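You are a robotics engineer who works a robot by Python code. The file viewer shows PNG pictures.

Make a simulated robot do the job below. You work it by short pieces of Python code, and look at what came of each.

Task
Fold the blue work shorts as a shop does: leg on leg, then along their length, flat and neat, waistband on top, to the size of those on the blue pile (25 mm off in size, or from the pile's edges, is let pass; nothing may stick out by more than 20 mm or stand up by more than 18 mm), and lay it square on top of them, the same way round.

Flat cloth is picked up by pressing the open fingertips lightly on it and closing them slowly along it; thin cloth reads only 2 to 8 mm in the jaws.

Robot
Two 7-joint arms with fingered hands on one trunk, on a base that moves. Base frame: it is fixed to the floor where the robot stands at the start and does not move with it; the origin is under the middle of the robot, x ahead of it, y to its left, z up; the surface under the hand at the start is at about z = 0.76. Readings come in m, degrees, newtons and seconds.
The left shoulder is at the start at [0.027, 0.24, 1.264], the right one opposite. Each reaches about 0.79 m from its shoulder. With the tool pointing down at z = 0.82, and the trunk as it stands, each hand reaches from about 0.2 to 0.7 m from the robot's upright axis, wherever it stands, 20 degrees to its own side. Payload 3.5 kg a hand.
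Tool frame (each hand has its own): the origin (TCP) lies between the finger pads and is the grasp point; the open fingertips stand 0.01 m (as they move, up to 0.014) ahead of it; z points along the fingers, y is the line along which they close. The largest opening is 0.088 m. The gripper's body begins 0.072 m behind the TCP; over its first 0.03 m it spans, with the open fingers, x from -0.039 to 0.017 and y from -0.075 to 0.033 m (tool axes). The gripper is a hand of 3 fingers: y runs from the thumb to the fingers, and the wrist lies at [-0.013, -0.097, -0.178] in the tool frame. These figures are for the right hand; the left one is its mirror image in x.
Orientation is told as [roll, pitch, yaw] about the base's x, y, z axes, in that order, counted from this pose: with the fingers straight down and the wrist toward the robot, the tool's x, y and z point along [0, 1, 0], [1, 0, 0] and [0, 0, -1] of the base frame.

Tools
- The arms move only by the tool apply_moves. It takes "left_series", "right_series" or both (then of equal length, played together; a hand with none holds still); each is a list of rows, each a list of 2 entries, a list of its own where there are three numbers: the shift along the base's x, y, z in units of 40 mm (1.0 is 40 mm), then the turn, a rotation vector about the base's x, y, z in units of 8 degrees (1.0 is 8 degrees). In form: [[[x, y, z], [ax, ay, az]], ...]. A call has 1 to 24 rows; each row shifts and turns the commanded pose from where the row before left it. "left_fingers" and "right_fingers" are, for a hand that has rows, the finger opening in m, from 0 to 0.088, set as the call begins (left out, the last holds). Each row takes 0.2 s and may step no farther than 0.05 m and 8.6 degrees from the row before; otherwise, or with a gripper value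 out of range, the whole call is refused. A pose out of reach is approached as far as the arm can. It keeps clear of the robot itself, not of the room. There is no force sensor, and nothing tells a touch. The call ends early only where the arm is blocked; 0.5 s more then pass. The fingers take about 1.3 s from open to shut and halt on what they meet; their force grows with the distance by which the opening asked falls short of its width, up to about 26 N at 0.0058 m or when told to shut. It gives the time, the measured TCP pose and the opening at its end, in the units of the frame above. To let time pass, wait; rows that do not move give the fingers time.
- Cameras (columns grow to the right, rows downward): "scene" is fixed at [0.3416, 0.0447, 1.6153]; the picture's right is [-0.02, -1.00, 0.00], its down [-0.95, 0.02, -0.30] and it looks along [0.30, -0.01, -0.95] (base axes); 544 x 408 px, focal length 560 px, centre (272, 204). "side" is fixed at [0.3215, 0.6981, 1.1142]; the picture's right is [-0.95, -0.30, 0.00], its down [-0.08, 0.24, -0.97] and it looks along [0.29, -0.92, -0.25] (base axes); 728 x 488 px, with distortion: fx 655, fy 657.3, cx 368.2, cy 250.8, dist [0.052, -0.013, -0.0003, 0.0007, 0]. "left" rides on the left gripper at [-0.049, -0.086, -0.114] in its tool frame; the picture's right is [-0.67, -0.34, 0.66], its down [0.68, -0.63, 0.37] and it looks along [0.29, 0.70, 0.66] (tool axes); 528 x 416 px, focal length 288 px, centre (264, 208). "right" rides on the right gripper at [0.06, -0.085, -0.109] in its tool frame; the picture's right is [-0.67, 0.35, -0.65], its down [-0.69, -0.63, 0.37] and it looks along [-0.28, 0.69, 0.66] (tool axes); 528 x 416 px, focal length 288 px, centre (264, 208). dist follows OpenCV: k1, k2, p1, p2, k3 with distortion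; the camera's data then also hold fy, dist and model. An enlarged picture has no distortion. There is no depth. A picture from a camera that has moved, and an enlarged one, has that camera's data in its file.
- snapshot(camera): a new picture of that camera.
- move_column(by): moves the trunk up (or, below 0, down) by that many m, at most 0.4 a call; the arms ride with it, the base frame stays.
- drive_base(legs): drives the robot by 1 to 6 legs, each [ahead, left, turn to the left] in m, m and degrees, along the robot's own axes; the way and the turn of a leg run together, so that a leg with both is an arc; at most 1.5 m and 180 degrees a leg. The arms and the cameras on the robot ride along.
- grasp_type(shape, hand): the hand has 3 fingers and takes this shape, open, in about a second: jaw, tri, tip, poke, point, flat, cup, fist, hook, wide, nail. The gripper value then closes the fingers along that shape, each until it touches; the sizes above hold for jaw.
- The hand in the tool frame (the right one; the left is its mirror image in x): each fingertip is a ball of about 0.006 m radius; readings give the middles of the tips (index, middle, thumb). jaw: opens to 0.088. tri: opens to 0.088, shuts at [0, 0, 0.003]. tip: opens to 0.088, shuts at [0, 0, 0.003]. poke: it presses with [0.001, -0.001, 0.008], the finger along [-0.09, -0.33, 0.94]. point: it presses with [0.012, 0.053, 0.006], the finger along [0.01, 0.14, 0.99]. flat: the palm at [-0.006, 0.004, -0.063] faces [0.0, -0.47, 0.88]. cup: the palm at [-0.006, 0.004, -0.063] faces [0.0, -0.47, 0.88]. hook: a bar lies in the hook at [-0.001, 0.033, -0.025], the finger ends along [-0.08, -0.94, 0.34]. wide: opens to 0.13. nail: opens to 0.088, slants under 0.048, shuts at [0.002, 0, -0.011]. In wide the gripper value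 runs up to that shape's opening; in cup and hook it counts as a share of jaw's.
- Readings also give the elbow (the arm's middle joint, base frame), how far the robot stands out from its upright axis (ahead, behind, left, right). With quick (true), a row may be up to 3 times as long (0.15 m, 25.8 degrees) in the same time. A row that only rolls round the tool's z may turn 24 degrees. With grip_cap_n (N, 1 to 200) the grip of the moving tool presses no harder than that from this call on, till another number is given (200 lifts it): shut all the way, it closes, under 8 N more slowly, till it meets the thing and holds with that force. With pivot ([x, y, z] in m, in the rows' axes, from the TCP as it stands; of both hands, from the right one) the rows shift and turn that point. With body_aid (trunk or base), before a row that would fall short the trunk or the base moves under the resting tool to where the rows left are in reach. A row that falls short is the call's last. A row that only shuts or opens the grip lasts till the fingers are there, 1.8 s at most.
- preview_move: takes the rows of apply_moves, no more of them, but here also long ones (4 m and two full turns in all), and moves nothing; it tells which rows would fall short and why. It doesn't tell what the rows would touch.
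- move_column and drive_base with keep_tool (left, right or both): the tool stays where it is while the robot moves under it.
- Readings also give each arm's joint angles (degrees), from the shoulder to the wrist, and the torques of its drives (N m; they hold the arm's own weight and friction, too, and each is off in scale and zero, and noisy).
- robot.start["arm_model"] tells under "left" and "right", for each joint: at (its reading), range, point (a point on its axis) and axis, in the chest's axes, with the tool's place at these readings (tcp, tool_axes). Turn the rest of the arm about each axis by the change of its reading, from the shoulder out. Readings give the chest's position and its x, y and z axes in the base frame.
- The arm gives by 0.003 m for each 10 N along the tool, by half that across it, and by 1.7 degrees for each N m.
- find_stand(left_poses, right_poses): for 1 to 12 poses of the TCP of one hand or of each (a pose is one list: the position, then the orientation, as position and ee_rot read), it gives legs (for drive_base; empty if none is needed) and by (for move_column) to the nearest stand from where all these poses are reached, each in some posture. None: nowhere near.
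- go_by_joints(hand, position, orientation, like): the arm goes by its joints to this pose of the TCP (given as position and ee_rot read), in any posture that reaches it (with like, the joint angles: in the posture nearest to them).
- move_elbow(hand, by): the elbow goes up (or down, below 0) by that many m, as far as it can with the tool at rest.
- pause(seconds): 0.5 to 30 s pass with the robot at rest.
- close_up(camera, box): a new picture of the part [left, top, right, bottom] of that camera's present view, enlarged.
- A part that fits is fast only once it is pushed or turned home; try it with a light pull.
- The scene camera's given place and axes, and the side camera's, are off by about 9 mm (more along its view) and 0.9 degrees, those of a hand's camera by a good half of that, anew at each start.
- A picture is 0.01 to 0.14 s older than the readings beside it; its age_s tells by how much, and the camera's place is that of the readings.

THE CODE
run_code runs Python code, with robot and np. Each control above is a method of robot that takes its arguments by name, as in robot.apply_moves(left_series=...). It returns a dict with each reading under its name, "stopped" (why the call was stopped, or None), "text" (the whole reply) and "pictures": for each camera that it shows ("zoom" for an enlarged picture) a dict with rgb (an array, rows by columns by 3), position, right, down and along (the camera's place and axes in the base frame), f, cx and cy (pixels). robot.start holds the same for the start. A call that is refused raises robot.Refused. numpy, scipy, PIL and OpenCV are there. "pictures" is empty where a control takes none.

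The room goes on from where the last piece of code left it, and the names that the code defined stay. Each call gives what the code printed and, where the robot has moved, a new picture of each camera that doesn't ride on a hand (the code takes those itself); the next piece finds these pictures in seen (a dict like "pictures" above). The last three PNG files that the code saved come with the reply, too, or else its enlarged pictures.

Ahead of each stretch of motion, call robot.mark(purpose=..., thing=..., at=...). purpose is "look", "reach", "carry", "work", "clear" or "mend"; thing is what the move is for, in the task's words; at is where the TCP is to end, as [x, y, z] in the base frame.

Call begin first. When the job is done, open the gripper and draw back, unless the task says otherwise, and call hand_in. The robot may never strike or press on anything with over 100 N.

Request:
begin()

```text
The code runs in /workdir/runs/start0.
clock: 0.0
left_position: [0.3855, 0.2447, 1.0367]
left_ee_rot: [0.5, 0.2, -0.3]
left_gripper_width: 0.0876
left_shape: jaw
left_fingertips: [[-0.0049, 0.0494, 0.0022], [0.0095, 0.0499, 0.0025], [-0.0008, -0.0501, 0.0011]]
left_joint angles: [16.4, 3.2, 7.4, 138.0, 68.3, -153.5, 64.3]
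left_joint torques: [6.68, 1.46, 0.07, 3.58, 0.05, 0.15, 0.06]
left_elbow: [0.126, 0.255, 0.978]
right_position: [0.5288, -0.1604, 1.0799]
right_ee_rot: [0.0, 0.0, 0.0]
right_gripper_width: 0.0876
right_shape: jaw
right_fingertips: [[0.0051, 0.0491, 0.0019], [-0.0078, 0.0495, 0.0028], [-0.0005, -0.05, 0.0007]]
right_joint angles: [41.8, 6.3, -2.4, 105.8, 53.8, -136.4, 65.8]
right_joint torques: [11.03, 1.9, 1.34, 4.27, -0.06, 0.28, 0.01]
right_elbow: [0.245, -0.243, 1.05]
trunk travel left (down, up): [-0.339, 0.116]
robot x, y, heading: [-0.0013, -0.0023, -0.0]
stands out: [0.59, 0.23, 0.31, 0.3]
chest position: [-0.0162, 0.0003, 1.2635]
chest axes: [[0.9992, 0.0, -0.0393], [0.0, 1.0, -0.0002], [0.0393, 0.0002, 0.9992]]
at 0 s; pictures: scene, side
```

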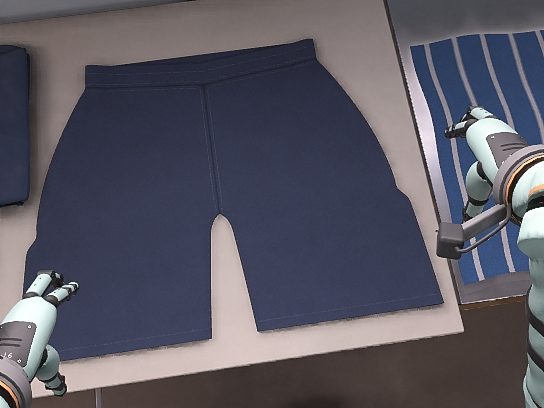

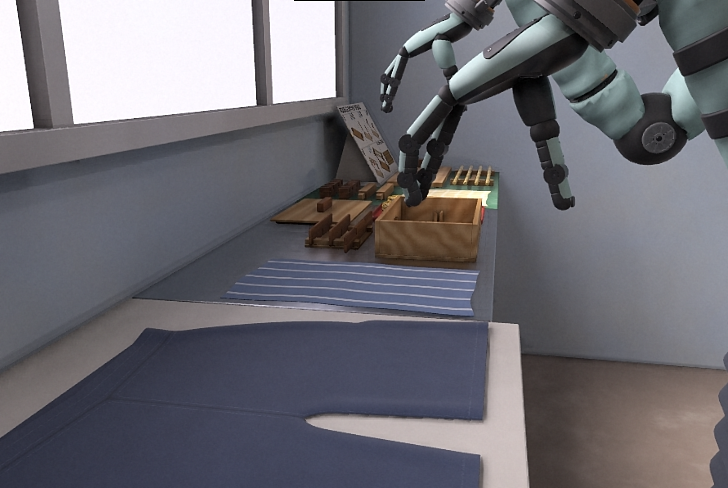

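```python
from PIL import Image
import os, json
print(os.getcwd())
print(robot.start.keys())
print(json.dumps(robot.start['arm_model'], default=str)[:3000])
P={}
for c in ['scene','side','left','right']:
    r=robot.snapshot(camera=c)
    p=r['pictures'][c]; P[c]=p
    print(c,{k:(v if k!='rgb' else v.shape) for k,v in p.items()})
def save(p,name,s=2):
    im=Image.fromarray(p['rgb'] if isinstance(p,dict) else p)
    im=im.resize((int(im.width*s),int(im.height*s)),Image.LANCZOS); im.save(name)
save(P['scene'],'scene0.png');save(P['left'],'left0.png');save(P['right'],'right0.png')
```

```text
/workdir/runs/start0
dict_keys(['stopped', 'text', 'clock', 'left_position', 'left_ee_rot', 'left_gripper_width', 'left_shape', 'left_fingertips', 'left_joint angles', 'left_joint torques', 'left_elbow', 'right_position', 'right_ee_rot', 'right_gripper_width', 'right_shape', 'right_fingertips', 'right_joint angles', 'right_joint torques', 'right_elbow', 'trunk travel left (down, up)', 'robot x, y, heading', 'stands out', 'chest position', 'chest axes', 'pictures', 'arm_model'])
{"left": {"at": [16.36, 3.23, 7.45, 138.01, 68.31, -153.48, 64.26], "range": [[-66.0, 170.0], [-23.0, 147.0], [-147.0, 147.0], [2.0, 144.0], [-164.0, 164.0], [-164.0, 164.0], [-172.0, 172.0]], "point": [[0.0374, 0.1728, 0.0012], [0.043, 0.2399, 0.002], [0.0679, 0.244, -0.0848], [0.1536, 0.2548, -0.2792], [0.2195, 0.2564, -0.2096], [0.3046, 0.256, -0.0348], [0.3393, 0.2562, -0.0774]], "axis": [[0.0006, -0.9553, -0.2957], [0.959, -0.0833, 0.2709], [-0.2752, -0.0449, 0.9603], [0.0571, -0.9979, -0.0303], [-0.4375, 0.0023, -0.8992], [-0.9226, -0.3702, -0.1082], [-0.6316, -0.0036, 0.7753]], "slides": [false, false, false, false, false, false, false], "tcp": [0.4081, 0.2443, -0.2089], "tool_axes": [[0.0053, 0.9999,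 0.0089], [0.9993, -0.0056, 0.0379], [0.0379, 0.0087, -0.9992]]}, "right": {"at": [41.83, 6.25, -2.42, 105.83, 53.8, -136.36, 65.83], "range": [[-66.0, 170.0], [-23.0, 147.0], [-147.0, 147.0], [2.0, 144.0], [-164.0, 164.0], [-164.0, 164.0], [-172.0, 172.0]], "point": [[0.0374, -0.1733, 0.0011], [0.0507, -0.2392, 0.006], [0.11, -0.2423, -0.0621], [0.2696, -0.2428, -0.2028], [0.3422, -0.22, -0.1443], [0.4454, -0.1737, 0.0137], [0.4803, -0.1736, -0.0288]], "axis": [[-0.0006, -0.9554, 0.2953], [-0.7439, -0.197, -0.6387], [0.6563, -0.0348, -0.7537], [0.1574, -0.9706, 0.1819], [0.5308, 0.2385, 0.8132], [0.9279, -0.3552, 0.1135], [0.6338, 0.0004, -0.7735]], "slides": [false, false, false, false, false, false, false], "tcp": [0.5495, -0.1609, -0.16], "tool_axes": [[0.0005, 1.0, 0.0009], [0.9992, -0.0005, 0.0407], [0.0407, 0.0009, -0.9992]]}}
scene {'position': array([0.3416, 0.0447, 1.6153]), 'right': array([-0.0172, -0.9999,  0.    ]), 'down': array([-0.9545,  0.0164, -0.2978]), 'along': array([ 0.2977, -0.0051, -0.9546]), 'f': 560.5, 'cx': 272.0, 'cy': 204.0, 'age_s': 0.049, 'rgb': (408, 544, 3)}
side {'position': array([0.3215, 0.6981, 1.1142]), 'right': array([-0.9526, -0.3042,  0.    ]), 'down': array([-0.0752,  0.2354, -0.969 ]), 'along': array([ 0.2948, -0.9231, -0.2471]), 'f': 655.0, 'cx': 368.2, 'cy': 250.8, 'fy': 657.3, 'dist': array([ 0.052 , -0.013 , -0.0003,  0.0007,  0.    ]), 'model': 'radial', 'age_s': 0.047, 'rgb': (488, 728, 3)}
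left {'position': array([0.3001, 0.1956, 1.1496]), 'right': array([-0.3457, -0.6636, -0.6634]), 'down': array([-0.6293,  0.6884, -0.3608]), 'along': array([ 0.6961,  0.2927, -0.6555]), 'f': 288.2, 'cx': 264.0, 'cy': 208.0, 'age_s': 0.03, 'rgb': (416, 528, 3)}
right {'position': array([ 0.4447, -0.0995,  1.1902]), 'right': array([ 0.3488, -0.6703,  0.655 ]), 'down': array([-0.6302, -0.6851, -0.3656]), 'along': array([ 0.6938, -0.2852, -0.6613]), 'f': 288.2, 'cx': 264.0, 'cy': 208.0, 'age_s': 0.038, 'rgb': (416, 528, 3)}
at 0 s; pictures: scene0.png, left0.png, right0.png
```

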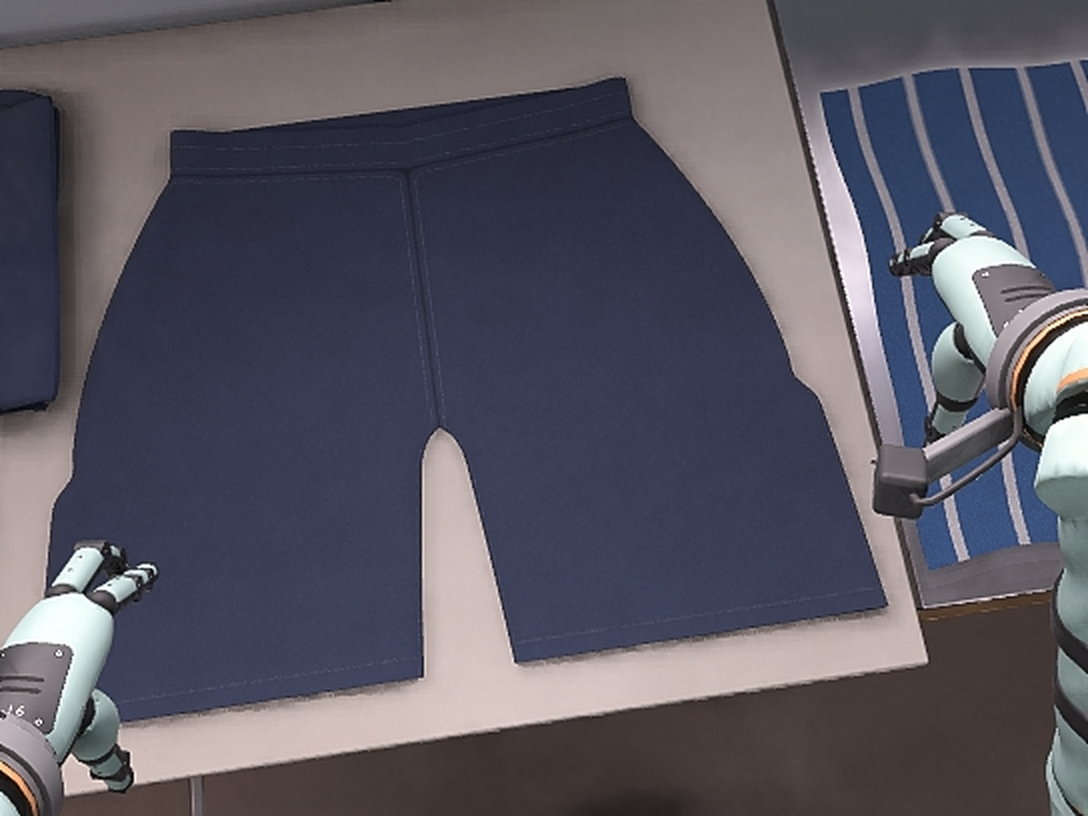

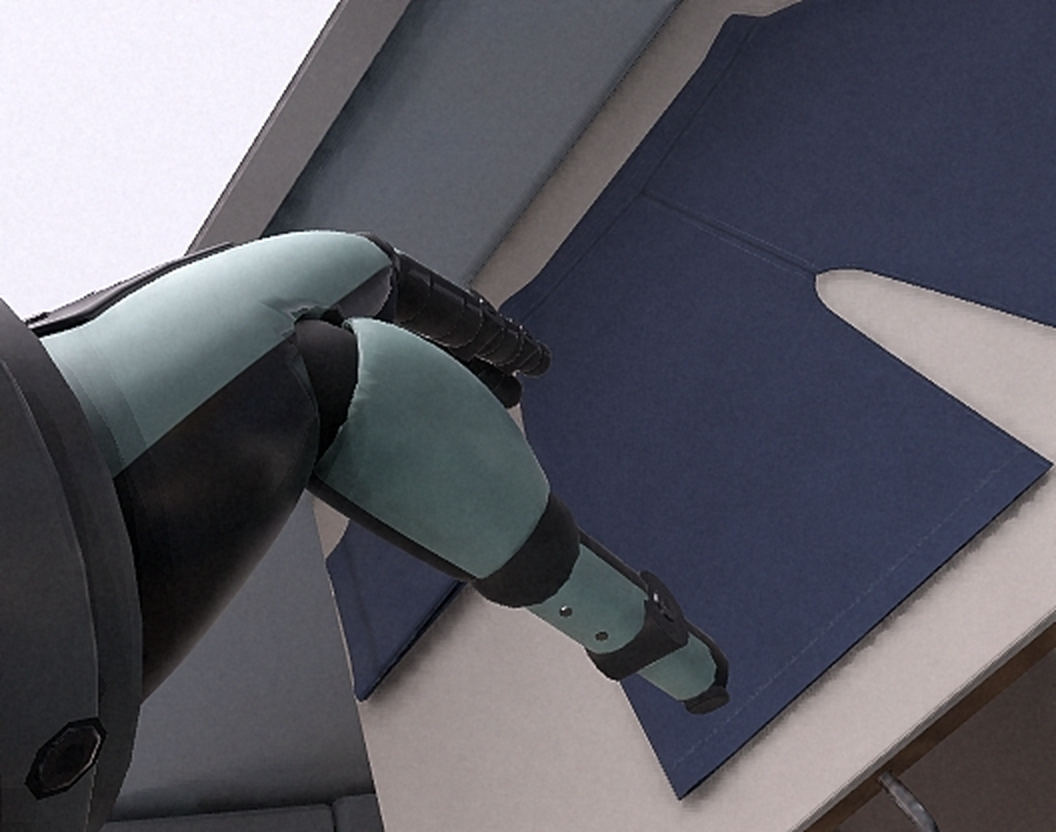

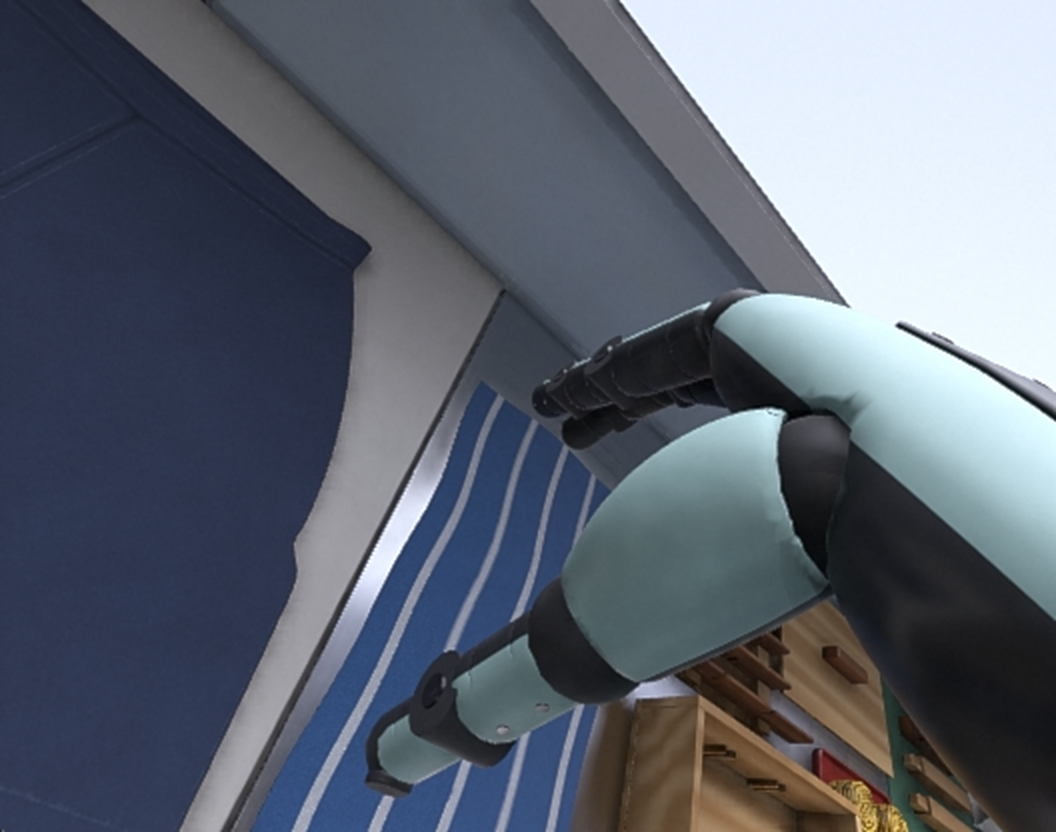

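```python
import cv2
from scipy.spatial.transform import Rotation as Rot
np.set_printoptions(precision=4,suppress=True)
def ray(p,u,v):
    x=(u-p['cx'])/p['f']; y=(v-p['cy'])/p.get('fy',p['f'])
    if 'dist' in p and p['dist'] is not None:
        xy=cv2.undistortPoints(np.array([[[x,y]]],float),np.eye(3),np.array(p['dist'],float))[0,0]; x,y=xy
    d=np.array(p['along'])+x*np.array(p['right'])+y*np.array(p['down'])
    return np.array(p['position'],float),d/np.linalg.norm(d)
def onz(p,u,v,z=0.76):
    o,d=ray(p,u,v); return o+d*(z-o[2])/d[2]
def proj(p,X):
    X=np.asarray(X,float); d=X-np.array(p['position'])
    zc=d@np.array(p['along']); x=d@np.array(p['right'])/zc; y=d@np.array(p['down'])/zc
    if 'dist' in p and p['dist'] is not None:
        k1,k2,p1,p2,k3=p['dist']; r2=x*x+y*y; rad=1+k1*r2+k2*r2*r2+k3*r2**3
        x,y=x*rad+2*p1*x*y+p2*(r2+2*x*x), y*rad+p1*(r2+2*y*y)+2*p2*x*y
    u=x*p['f']+p['cx']; v=y*p.get('fy',p['f'])+p['cy']
    u=np.where(zc>0.01,u,-1e4)
    return np.stack([u,v],-1)
def tri(obs):
    A=np.zeros((3,3));b=np.zeros(3)
    for p,u,v in obs:
        o,d=ray(p,u,v); M=np.eye(3)-np.outer(d,d); A+=M;b+=M@o
    X=np.linalg.solve(A,b)
    return X,[np.round(proj(p,X)-[u,v],1) for p,u,v in obs]
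def ortho(p,xr=(0.2,0.95),yr=(-0.35,0.85),z=0.76,res=0.001,grid=True,gamma=0.7):
    xs=np.arange(xr[1],xr[0],-res); ys=np.arange(yr[1],yr[0],-res)
    Y,X=np.meshgrid(ys,xs); W=np.stack([X,Y,np.full_like(X,z)],-1)
    uv=proj(p,W).astype(np.float32)-0.5
    im=cv2.remap(p['rgb'],uv[...,0],uv[...,1],cv2.INTER_CUBIC)
    im=(255*(im/255.)**gamma).astype(np.uint8)
    if grid:
        ov=im.copy()
        for x in np.arange(np.ceil(xr[0]*20)/20,xr[1],0.05):
            r=int(round((xr[1]-x)/res)); cv2.line(ov,(0,r),(im.shape[1],r),(255,255,0),1); cv2.putText(im,'%.2f'%x,(2,r-2),0,0.4,(255,0,0),1)
        for y in np.arange(np.ceil(yr[0]*20)/20,yr[1],0.05):
            c=int(round((yr[1]-y)/res)); cv2.line(ov,(c,0),(c,im.shape[0]),(255,255,0),1); cv2.putText(im,'%.2f'%y,(c+2,12),0,0.4,(255,0,0),1)
        im=cv2.addWeighted(im,0.8,ov,0.2,0)
    return im
S,D,L,Rr=P['scene'],P['side'],P['left'],P['right']
print('crotch',tri([(S,220,214),(D,305,419),(L,408,140)]))
print('waist R',tri([(S,312.5,39),(D,146,328),(Rr,186,123.5),(L,365,7.5)]))
print('hem R out',tri([(S,443.5,302.5),(D,488,322.5)]))
print('hem R in',tri([(S,258,331),(D,483.5,419)]))
print('hem L in',tri([(S,211.5,338.5),(D,480,454.5),(L,526,232)]))
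print('table corner',tri([(S,464,331.5),(D,518.5,324)]))
print('fly top',tri([(S,204,85),(L,322,96.5),(Rr,68,58.5)]))
Image.fromarray(ortho(S)).save('o1.png');Image.fromarray(ortho(L)).save('o2.png');Image.fromarray(ortho(D)).save('o3.png')
```

```text
crotch (array([0.583 , 0.1162, 0.7714]), [array([3.7, 4.1]), array([-4.5, -2.6]), array([-3.3,  2.2])])
waist R (array([ 0.8912, -0.0426,  0.7784]), [array([4.8, 3.9]), array([-1.5, -0.7]), array([ 0.5, -2. ]), array([-2.5,  2.5])])
hem R out (array([ 0.4373, -0.2119,  0.7781]), [array([0.9, 5.5]), array([-5.5, -1. ])])
hem R in (array([0.403 , 0.0637, 0.7726]), [array([0.3, 4.3]), array([-5.9, -1.1])])
hem L in (array([0.3957, 0.1273, 0.7716]), [array([3.5, 2.7]), array([-4.6, -3.2]), array([-4.5,  4.6])])
table corner (array([ 0.3957, -0.2398,  0.7704]), [array([0.8, 5.3]), array([-5.3, -0.8])])
fly top (array([0.8084, 0.142 , 0.7725]), [array([5.4, 4.3]), array([-3.8,  2.8]), array([ 2.5, -2.2])])
at 0 s; pictures: o1.png, o2.png, o3.png
```

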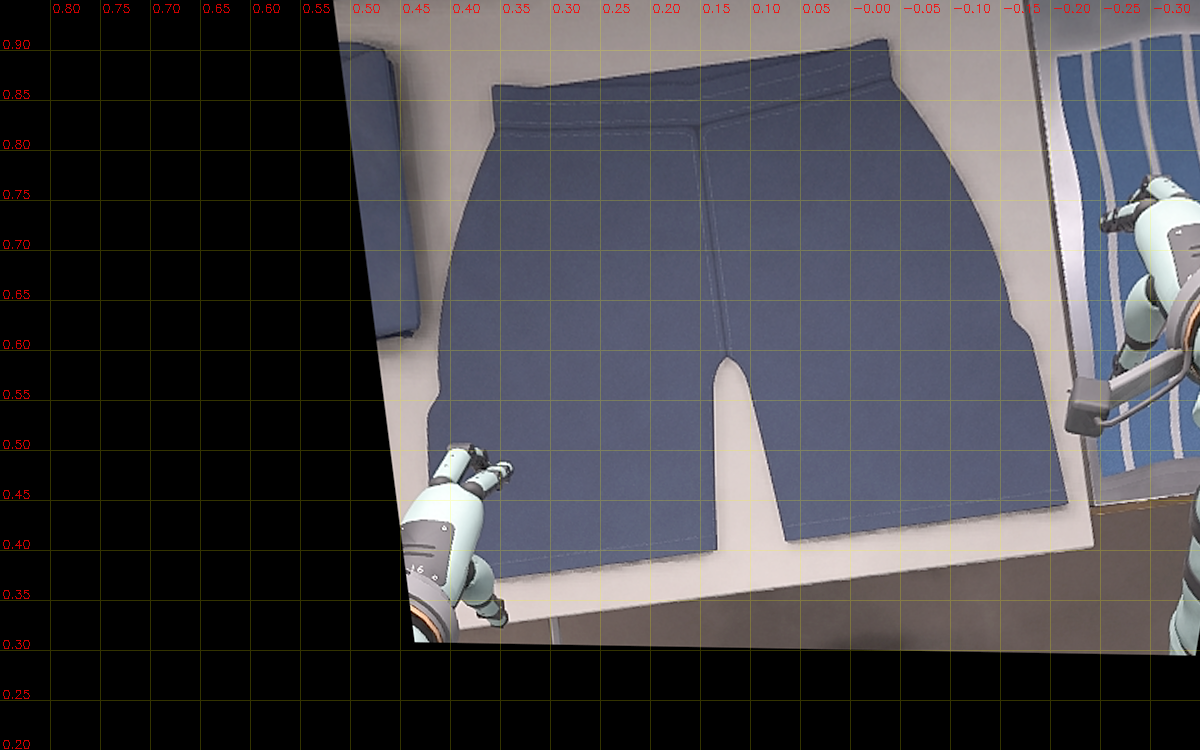

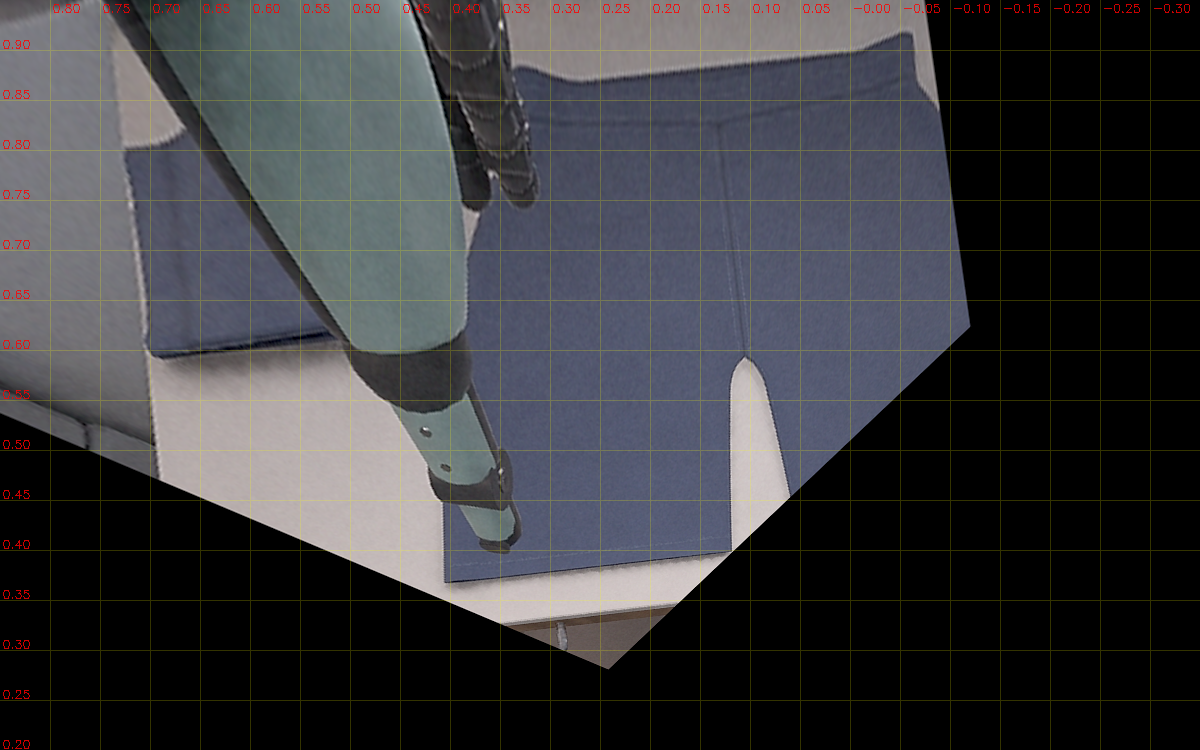

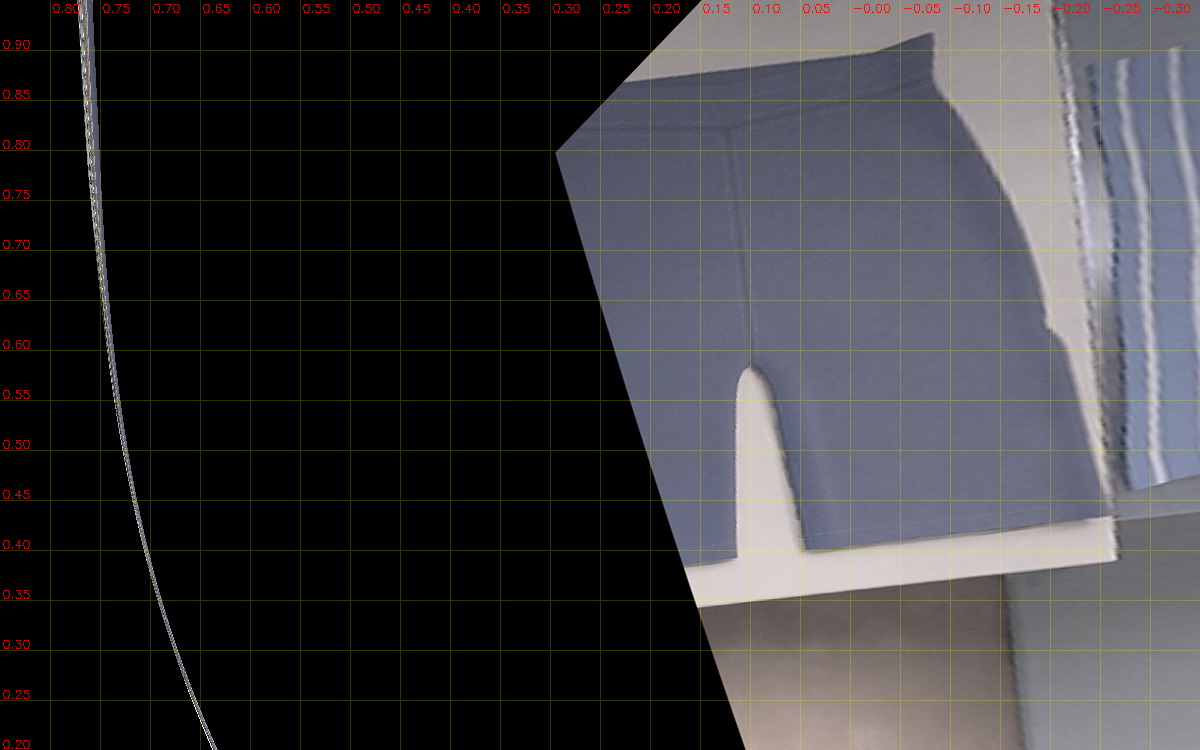

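```python
def zoom(c,box,name=None,gamma=0.6):
    r=robot.close_up(camera=c,box=list(box)); p=r['pictures']['zoom']
    if name: Image.fromarray((255*(p['rgb']/255.)**gamma).astype(np.uint8)).save(name)
    return p
z1=zoom('left',(140,235,280,365),'z1.png'); z2=zoom('scene',(0,20,150,220),'z2.png'); z3=zoom('side',(80,290,330,450),'z3.png')
print(z1['rgb'].shape,z2['rgb'].shape,z3['rgb'].shape)
```

```text
(416, 528, 3) (408, 544, 3) (485, 728, 3)
at 0 s; pictures: z1.png, z2.png, z3.png
```

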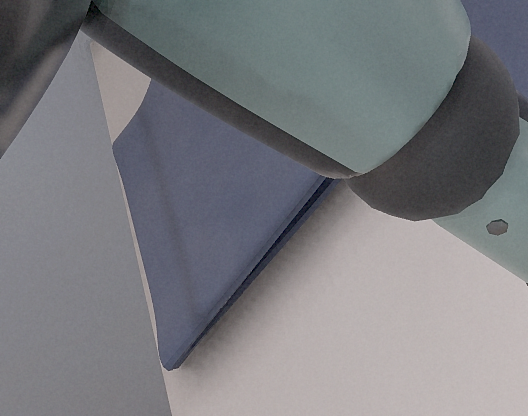

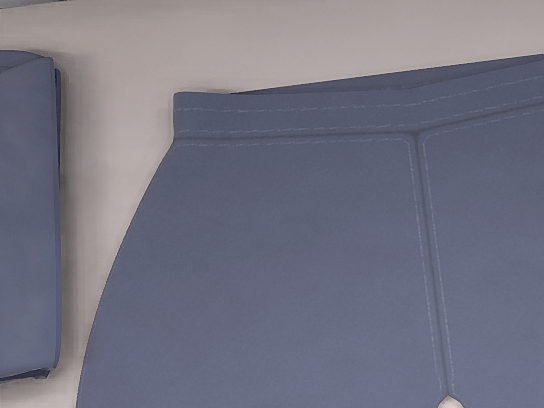

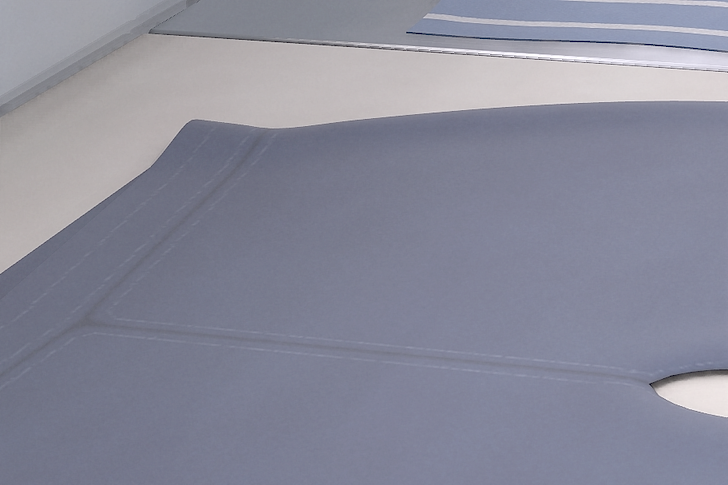

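```python
z1=zoom('left',(380,330,528,416),'z1.png'); z2=zoom('scene',(40,330,400,408),'z2.png'); z3=zoom('side',(480,200,728,488),'z3.png')
TH=np.radians(7.2); U=np.array([np.cos(TH),np.sin(TH),0]); V=np.array([-np.sin(TH),np.cos(TH),0]); Z=np.array([0,0,1.])
def W(u,v,z): return u*U+v*V+z*Z
def T(X): X=np.asarray(X); return np.array([X@U,X@V,X[2]])
def pose(u,v,z,r=0,p=0,y=0): return list(map(float,W(u,v,z)))+[r,p,y+7.2]
vc=0.039
waist=[pose(0.87,vc-0.18,0.765),pose(0.87,vc,0.95),pose(0.87,vc+0.18,0.78)]
hem=[pose(0.43,vc-0.30,0.765),pose(0.43,vc,1.06),pose(0.43,vc+0.30,0.78)]
for a,b in ((waist,hem),(hem,waist)):
    r=robot.find_stand(left_poses=a,right_poses=b); print(r['text'] if r else r)
r=robot.find_stand(left_poses=waist); print(r['text'])
r=robot.find_stand(right_poses=waist); print(r['text'])
r=robot.find_stand(left_poses=hem); print(r['text'])
r=robot.find_stand(right_poses=hem); print(r['text'])
print(r.keys())
```

```text
legs: None
by: None
legs: None
by: None
legs: [[0.15, -0.075, 0.0], [0.0, 0.0, -15.0]]
by: -0.3
legs: [[0.15, 0.075, 0.0], [0.0, 0.0, 30.0]]
by: -0.3
legs: [[0.075, -0.075, 0.0]]
by: -0.2
legs: [[0.0, 0.15, 0.0], [0.0, 0.0, 15.0]]
by: -0.2
dict_keys(['stopped', 'text', 'legs', 'by', 'pictures'])
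at 0 s; pictures: scene, side, z1.png, z2.png, z3.png
```

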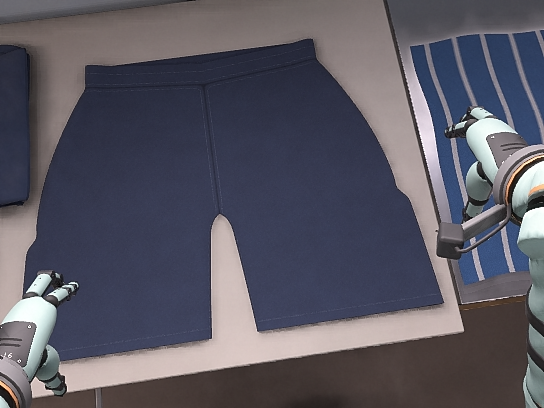

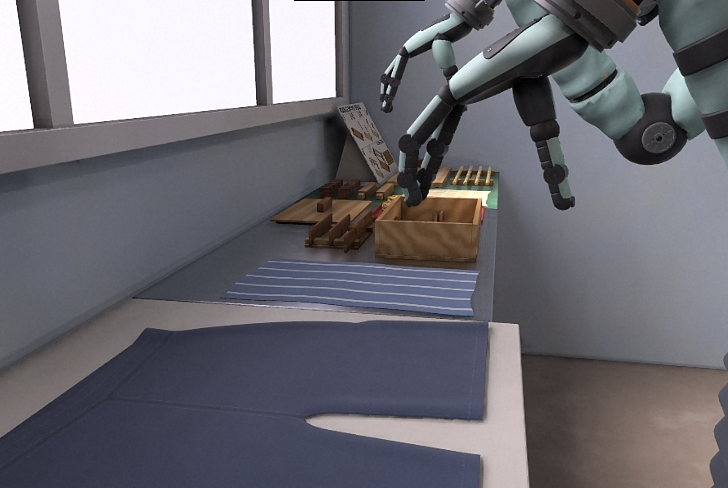

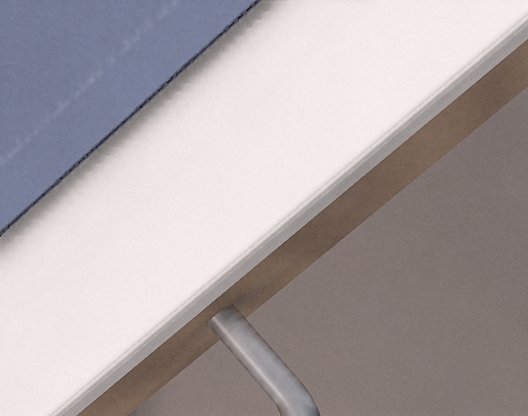

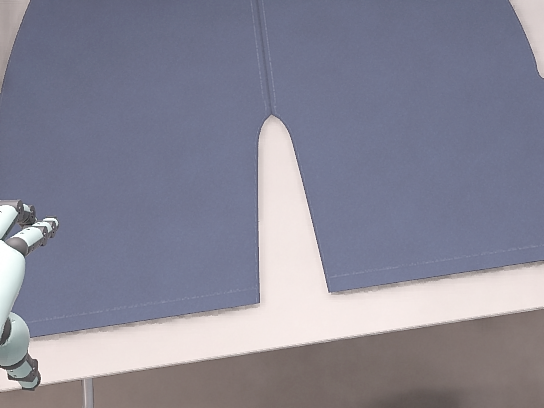

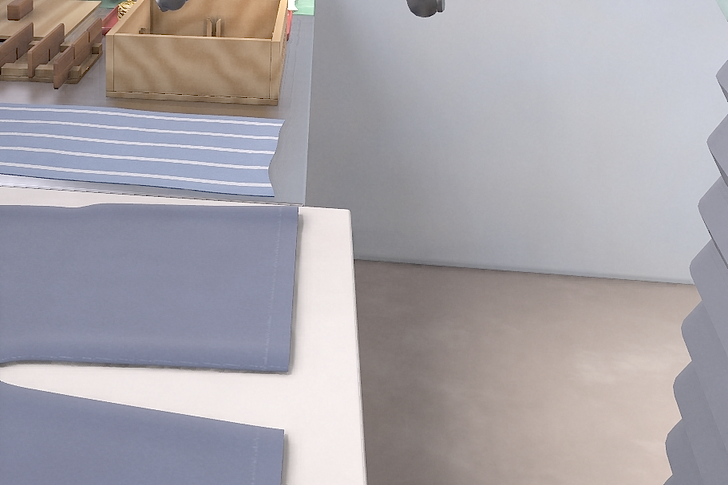

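```python
for pitch in (0,-25):
  for x in (0.55,0.6,0.65,0.68,0.71,0.74,0.77,0.8,0.85,0.9):
    r=robot.find_stand(left_poses=[[x,0.24,0.765,0,pitch,0]]); print(pitch,x,r['legs'],r['by'])
for px in [(713,380),(718,420),(712,450),(708,470),(722,330),(690,100),(700,150),(715,200)]:
    o,d=ray(D,*px); t=-(o[:2]@d[:2])/(d[:2]@d[:2]); X=o+t*d; print(px,X,np.linalg.norm(X[:2]))
r=robot.preview_move(left_series=[[[(0.8-0.3855)/0.04,0,(0.765-1.0367)/0.04],[0,0,0]]]); print(r)
```

```text
0 0.55 [] -0.1
0 0.6 [] -0.2
0 0.65 [] -0.2
0 0.68 [] -0.3
0 0.71 [] -0.3
0 0.74 [[0.075, 0.0, 0.0]] -0.3
0 0.77 [[0.075, 0.0, 0.0]] -0.3
0 0.8 [[0.15, 0.0, 0.0]] -0.2
0 0.85 [[0.15, 0.0, 0.0]] -0.3
0 0.9 [[0.15, 0.0, 0.0], [0.0, 0.0, -15.0]] -0.3
-25 0.55 [] -0.1
-25 0.6 [] -0.1
-25 0.65 [] -0.2
-25 0.68 [] -0.2
-25 0.71 [] -0.3
-25 0.74 [] -0.3
-25 0.77 [] -0.3
-25 0.8 [[0.075, 0.0, 0.0]] -0.3
-25 0.85 [[0.075, 0.0, 0.0]] -0.3
-25 0.9 [[0.15, 0.0, 0.0]] -0.3
(713, 380) [ 0.1703 -0.0351  0.8062] 0.17388430521886677
(718, 420) [ 0.1607 -0.0352  0.7612] 0.16450526135762256
(712, 450) [ 0.1626 -0.0352  0.7251] 0.16634300054688683
(708, 470) [ 0.1639 -0.0352  0.7005] 0.16762752096363057
(722, 330) [ 0.1683 -0.0352  0.8629] 0.17188921601340537
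(690, 100) [ 0.2248 -0.0299  1.096 ] 0.2267467768866344
(700, 150) [ 0.21   -0.0321  1.048 ] 0.21246055753951776
(715, 200) [ 0.1906 -0.0341  0.9988] 0.19364433989867444
{'stopped': None, 'text': 'left hand would fall short: row 1 (row 1: the arm is stretched; short by 0.152 m and 0.0 degrees; the last pose is in reach with the trunk moved by -0.3 m; with body_aid the robot looks for a place from which the rows are in reach)\nleft fingertips at the last pose, as now bent (base frame): [[0.848, 0.239, 0.764], [0.849, 0.253, 0.764], [0.749, 0.245, 0.766]]', 'left hand would fall short': 'row 1 (row 1: the arm is stretched; short by 0.152 m and 0.0 degrees; the last pose is in reach with the trunk moved by -0.3 m; with body_aid the robot looks for a place from which the rows are in reach)', 'left fingertips at the last pose, as now bent (base frame)': [[0.848, 0.239, 0.764], [0.849, 0.253, 0.764], [0.749, 0.245, 0.766]], 'pictures': {}}
at 0 s; pictures: scene, side
```

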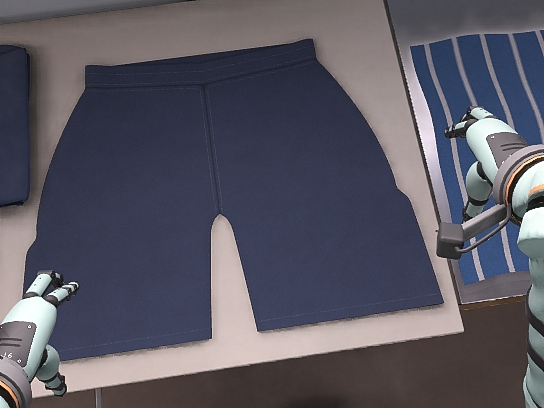

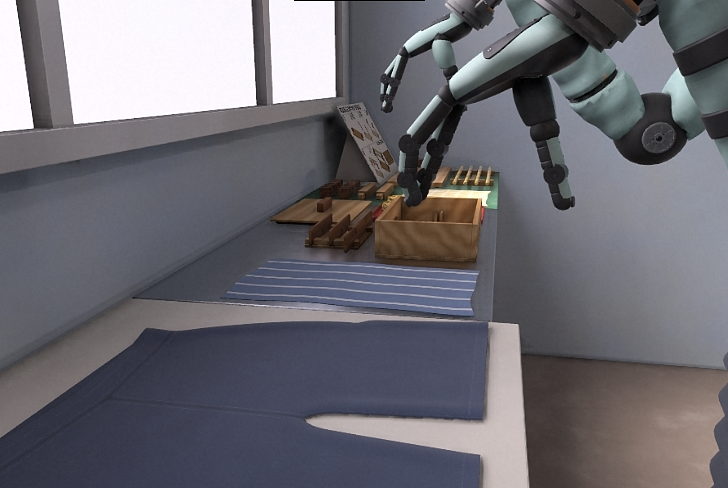

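```python
for x in (0.95,1.0,1.1,1.3):
    r=robot.find_stand(left_poses=[[x,0.24,0.765,0,0,0]]); print(x,r['legs'],r['by'])
for x in (0.56,0.6,0.64,0.68,0.72,0.76,0.8,0.82,0.84,0.86,0.88,0.92):
    r=robot.preview_move(left_series=[[[(x-0.3855)/0.04,0,(0.765-1.0367)/0.04],[0,0,0]]]); print(x,r['text'].split('\n')[0])
print(robot.start['text'])
```

```text
0.95 [[0.225, 0.0, 0.0], [0.0, 0.0, -30.0]] -0.2
1.0 [[0.225, 0.0, 0.0], [0.0, 0.0, -30.0]] -0.2
1.1 None None
1.3 None None
0.56 every row is in reach
0.6 every row is in reach
0.64 left hand would fall short: row 1 (row 1: the arm is stretched; short by 0.011 m and 0.0 degrees; the last pose is in reach with the trunk moved by -0.1 m; with body_aid the robot looks for a place from which the rows are in reach)
0.68 left hand would fall short: row 1 (row 1: the arm is stretched; short by 0.046 m and 0.0 degrees; the last pose is in reach with the trunk moved by -0.15 m; with body_aid the robot looks for a place from which the rows are in reach)
0.72 left hand would fall short: row 1 (row 1: the arm is stretched; short by 0.081 m and 0.0 degrees; the last pose is in reach with the trunk moved by -0.2 m; with body_aid the robot looks for a place from which the rows are in reach)
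0.76 left hand would fall short: row 1 (row 1: the arm is stretched; short by 0.116 m and 0.0 degrees; the last pose is in reach with the trunk moved by -0.25 m; with body_aid the robot looks for a place from which the rows are in reach)
0.8 left hand would fall short: row 1 (row 1: the arm is stretched; short by 0.152 m and 0.0 degrees; the last pose is in reach with the trunk moved by -0.3 m; with body_aid the robot looks for a place from which the rows are in reach)
0.82 left hand would fall short: row 1 (row 1: the arm is stretched; short by 0.17 m and 0.0 degrees; the last pose is in reach with the trunk moved by -0.25 m; with body_aid the robot looks for a place from which the rows are in reach)
0.84 left hand would fall short: row 1 (row 1: the arm is stretched; short by 0.188 m and 0.0 degrees; the last pose is in reach with the trunk moved by -0.3 m; with body_aid the robot looks for a place from which the rows are in reach)
0.86 left hand would fall short: row 1 (row 1: the arm is stretched; short by 0.206 m and 0.0 degrees; no clear posture reaches the last pose from here; it does with the base 0.1 m ahead and 0.0 to the left and the trunk moved by -0.3; with body_aid the robot looks for a place from which the rows are in reach)
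0.88 left hand would fall short: row 1 (row 1: the arm is stretched; short by 0.224 m and 0.0 degrees; no clear posture reaches the last pose from here; it does with the base 0.1 m ahead and 0.0 to the left and the trunk moved by -0.3; with body_aid the robot looks for a place from which the rows are in reach)
0.92 left hand would fall short: row 1 (row 1: the arm is stretched; short by 0.261 m and 0.0 degrees; no clear posture reaches the last pose from here; it does with the base 0.2 m ahead and 0.0 to the left and the trunk moved by -0.3; with body_aid the robot looks for a place from which the rows are in reach)
clock: 0.0
left_position: [0.3855, 0.2447, 1.0367]
left_ee_rot: [0.5, 0.2, -0.3]
left_gripper_width: 0.0876
left_shape: jaw
left_fingertips: [[-0.0049, 0.0494, 0.0022], [0.0095, 0.0499, 0.0025], [-0.0008, -0.0501, 0.0011]]
left_joint angles: [16.4, 3.2, 7.4, 138.0, 68.3, -153.5, 64.3]
left_joint torques: [6.68, 1.46, 0.07, 3.58, 0.05, 0.15, 0.06]
left_elbow: [0.126, 0.255, 0.978]
right_position: [0.5288, -0.1604, 1.0799]
right_ee_rot: [0.0, 0.0, 0.0]
right_gripper_width: 0.0876
right_shape: jaw
right_fingertips: [[0.0051, 0.0491, 0.0019], [-0.0078, 0.0495, 0.0028], [-0.0005, -0.05, 0.0007]]
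right_joint angles: [41.8, 6.3, -2.4, 105.8, 53.8, -136.4, 65.8]
right_joint torques: [11.03, 1.9, 1.34, 4.27, -0.06, 0.28, 0.01]
right_elbow: [0.245, -0.243, 1.05]
trunk travel left (down, up): [-0.339, 0.116]
robot x, y, heading: [-0.0013, -0.0023, -0.0]
stands out: [0.59, 0.23, 0.31, 0.3]
chest position: [-0.0162, 0.0003, 1.2635]
chest axes: [[0.9992, 0.0, -0.0393], [0.0, 1.0, -0.0002], [0.0393, 0.0002, 0.9992]]
at 0 s; pictures: scene, side
```

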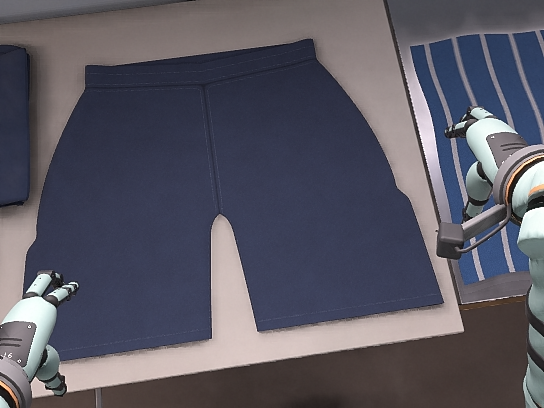

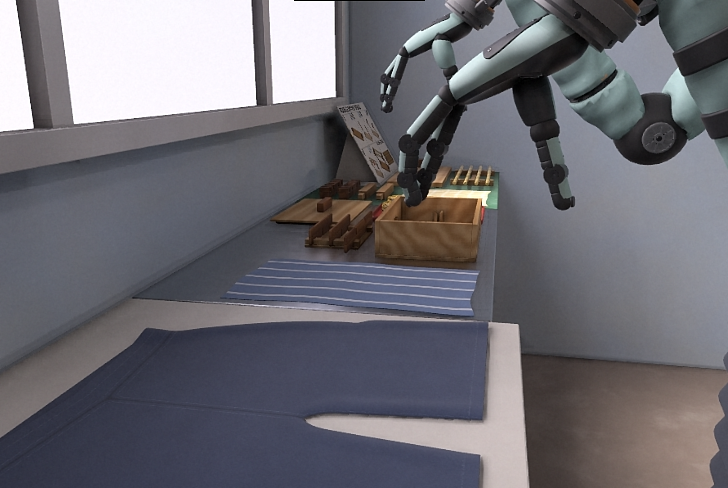

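```python
def fs(l,r):
    q=robot.find_stand(left_poses=l,right_poses=r); return q['legs'],q['by']
for name in ('Lwaist','Rwaist'):
  s=1 if name=='Lwaist' else -1
  for yw in (0,45,90):
    for yh in (0,45,90):
        waist=[pose(0.86,vc-0.18,0.77,y=-s*yw),pose(0.86,vc,0.95,y=-s*yw),pose(0.86,vc+0.18,0.79,y=-s*yw)]
        hem=[pose(0.44,vc-0.30,0.77,y=s*yh),pose(0.44,vc,1.06,y=s*yh),pose(0.44,vc+0.30,0.79,y=s*yh)]
        l,r=(waist,hem) if s>0 else (hem,waist)
        print(name,yw,yh,'all',fs(l,r),'| first',fs(l[:2],r[:2]),'| second',fs(l[1:],r[1:]))
```

```text
Lwaist 0 0 all (None, None) | first ([[0.075, 0.225, 0.0], [0.0, 0.0, -60.0]], -0.2) | second (None, None)
Lwaist 0 45 all (None, None) | first ([[0.075, 0.075, 0.0], [0.0, 0.0, -30.0]], -0.3) | second (None, None)
Lwaist 0 90 all (None, None) | first ([[0.15, 0.0, 0.0], [0.0, 0.0, -30.0]], -0.2) | second (None, None)
Lwaist 45 0 all (None, None) | first ([[0.075, 0.225, 0.0], [0.0, 0.0, -60.0]], -0.2) | second (None, None)
Lwaist 45 45 all (None, None) | first ([[0.075, 0.075, 0.0], [0.0, 0.0, -30.0]], -0.3) | second (None, None)
Lwaist 45 90 all (None, None) | first ([[0.15, 0.0, 0.0], [0.0, 0.0, -30.0]], -0.2) | second ([[0.075, 0.3, 0.0], [0.0, 0.0, -30.0]], -0.3)
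Lwaist 90 0 all (None, None) | first (None, None) | second (None, None)
Lwaist 90 45 all (None, None) | first ([[0.075, 0.225, 0.0], [0.0, 0.0, -60.0]], -0.3) | second (None, None)
Lwaist 90 90 all (None, None) | first ([[0.15, 0.0, 0.0], [0.0, 0.0, -30.0]], -0.2) | second (None, None)
Rwaist 0 0 all (None, None) | first (None, None) | second (None, None)
Rwaist 0 45 all (None, None) | first (None, None) | second ([[0.15, 0.0, 0.0], [0.0, 0.0, 60.0]], -0.2)
Rwaist 0 90 all (None, None) | first (None, None) | second ([[0.15, 0.075, 0.0], [0.0, 0.0, 30.0]], -0.2)
Rwaist 45 0 all (None, None) | first (None, None) | second (None, None)
Rwaist 45 45 all (None, None) | first (None, None) | second ([[0.15, 0.0, 0.0], [0.0, 0.0, 60.0]], -0.2)
Rwaist 45 90 all (None, None) | first (None, None) | second ([[0.15, 0.075, 0.0], [0.0, 0.0, 30.0]], -0.2)
Rwaist 90 0 all (None, None) | first (None, None) | second (None, None)
Rwaist 90 45 all (None, None) | first (None, None) | second ([[0.225, -0.075, 0.0], [0.0, 0.0, 60.0]], -0.2)
Rwaist 90 90 all (None, None) | first (None, None) | second ([[0.225, -0.075, 0.0], [0.0, 0.0, 60.0]], -0.2)
at 0 s; pictures: scene, side
```

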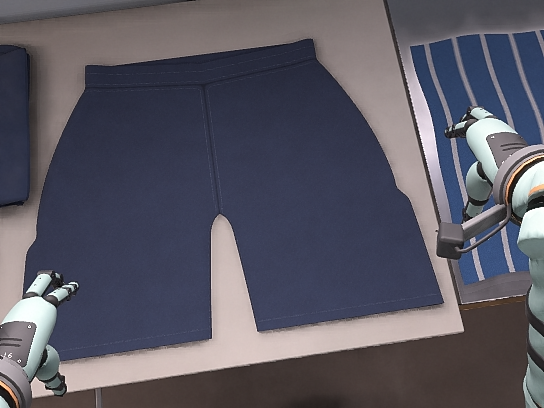

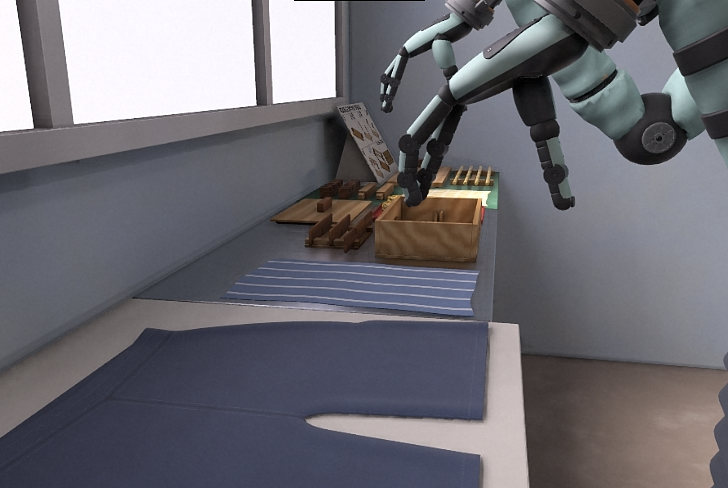

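```python
R0=np.array([[0,1,0],[1,0,0],[0,0,-1.]]).T
def Rm(rpy): return Rot.from_euler('xyz',rpy,degrees=True).as_matrix()@R0
def rpy(R): return Rot.from_matrix(R@R0.T).as_euler('xyz',degrees=True)
st=robot.start
CMD={}
def sync(r=None,hands=('left','right')):
    r=r or st
    for h in hands: CMD[h]=(np.array(r[h+'_position'],float),Rm(r[h+'_ee_rot']))
sync()
def rows_from(start,poses):
    p,R=start; rows=[]
    for q,Q in poses:
        rows.append([[float(a) for a in (q-p)/0.04],[float(a) for a in np.degrees(Rot.from_matrix(Q@R.T).as_rotvec())/8]]); p,R=q,Q
    return rows
def ease(n,k=0.6):
    t=np.arange(1,n+1)/n; return (1-k)*t+k*(3*t*t-2*t**3)
def line(a,b,n,k=0.6):
    rv=Rot.from_matrix(b[1]@a[1].T).as_rotvec()
    return [(a[0]+(b[0]-a[0])*s,Rot.from_rotvec(rv*s).as_matrix()@a[1]) for s in ease(n,k)]
def nrows(a,b,v=0.035,w=6.2):
    return max(1,int(np.ceil(max(np.linalg.norm(b[0]-a[0])/v,np.degrees(Rot.from_matrix(b[1]@a[1].T).magnitude())/w))))
def show(r):
    print('t',r['clock'],'stopped',r['stopped'])
    for h in ('left','right'):
        print(h,'pos',r[h+'_position'],'uvz',T(r[h+'_position']),'rot',r[h+'_ee_rot'],'w',r[h+'_gripper_width'],'\n   q',r[h+'_joint angles'],'tau',r[h+'_joint torques'],'elbow',r[h+'_elbow'],'\n   tips',r[h+'_fingertips'])
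    print('base',r['robot x, y, heading'],'chest',r['chest position'],r['chest axes'],'out',r['stands out'],r['trunk travel left (down, up)'])
LOG=[]
def play(l=None,r=None,lf=None,rf=None,prev=False,quiet=False,**kw):
    global st
    a={}
    if l is not None: a['left_series']=rows_from(CMD['left'],l)
    if r is not None: a['right_series']=rows_from(CMD['right'],r)
    if prev:
        q=robot.preview_move(**a); print(q['text']); return q
    if lf is not None: a['left_fingers']=lf
    if rf is not None: a['right_fingers']=rf
    q=robot.apply_moves(**a,**kw); st=q; LOG.append(q)
    if l is not None: CMD['left']=l[-1]
    if r is not None: CMD['right']=r[-1]
    if q['stopped']: print('STOPPED',q['text'])
    if not quiet: show(q)
    return q
def goto(l=None,r=None,n=None,k=0.6,**kw):
    n=n or max([nrows(CMD[h],x) for h,x in (('left',l),('right',r)) if x is not None])
    return play(line(CMD['left'],l,n,k) if l is not None else None,line(CMD['right'],r,n,k) if r is not None else None,**kw)
PICS=[]
def snaps(cams=('scene','side','left','right')):
    out={}
    for c in cams:
        q=robot.snapshot(camera=c); out[c]=q['pictures'][c]
    out['st']=st; PICS.append(out); return out
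P['st']=st; PICS.append(P)
def gsave(p,name,s=2,gamma=0.7):
    a=p['rgb'] if isinstance(p,dict) else p
    save((255*(a/255.)**gamma).astype(np.uint8),name,s)
tl=(np.array([0.63,0.29,1.15]),Rm([0,0,-30])); tr=(np.array([0.50,-0.10,1.13]),Rm([0,0,55]))
q=goto(tl,tr,prev=True)
if 'every row' in q['text']:
    robot.mark(purpose='reach',thing='blue work shorts',at=[0.63,0.29,1.15])
    goto(tl,tr,lf=0.06,rf=0.06)
    A=snaps(); gsave(A['left'],'l.png'); gsave(A['right'],'r.png')
```

```text
every row is in reach
left fingertips at the last pose, as now bent (base frame): [[0.669, 0.261, 1.15], [0.677, 0.272, 1.149], [0.585, 0.315, 1.151]]
right fingertips at the last pose, as now bent (base frame): [[0.523, -0.057, 1.13], [0.535, -0.065, 1.129], [0.47, -0.141, 1.131]]
t 3.0 stopped None
left pos [0.6297, 0.2897, 1.1515] uvz [0.661  0.2085 1.1515] rot [-0.1, 0.0, -30.2] w 0.0596 
   q [62.4, 26.9, 11.6, 65.7, 75.6, -119.7, 14.7] tau [14.03, 6.12, 1.17, 4.99, 0.29, 0.24, 0.11] elbow [0.311, 0.324, 1.172] 
   tips [[-0.0049, 0.0348, 0.0033], [0.0091, 0.0356, 0.003], [-0.0001, -0.037, 0.0022]]
right pos [0.4988, -0.1003, 1.1315] uvz [ 0.4823 -0.162   1.1315] rot [0.1, 0.0, 54.8] w 0.0604 
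   q [50.8, 16.1, -4.8, 101.1, 99.6, -137.1, 38.9] tau [11.62, 3.78, 2.58, 3.82, 0.13, 0.39, 0.03] elbow [0.282, -0.28, 1.097] 
   tips [[0.0046, 0.0356, 0.0022], [-0.0092, 0.0364, 0.0025], [0.0002, -0.0365, 0.0027]]
base [-0.0013, -0.0023, -0.0] chest [-0.0147, 0.0005, 1.2635] [[0.9992, 0.0, -0.0405], [0.0, 1.0, -0.0004], [0.0405, 0.0004, 0.9992]] out [0.69, 0.23, 0.41, 0.34] [-0.339, 0.116]
at 3 s; pictures: scene, side, l.png, r.png
```

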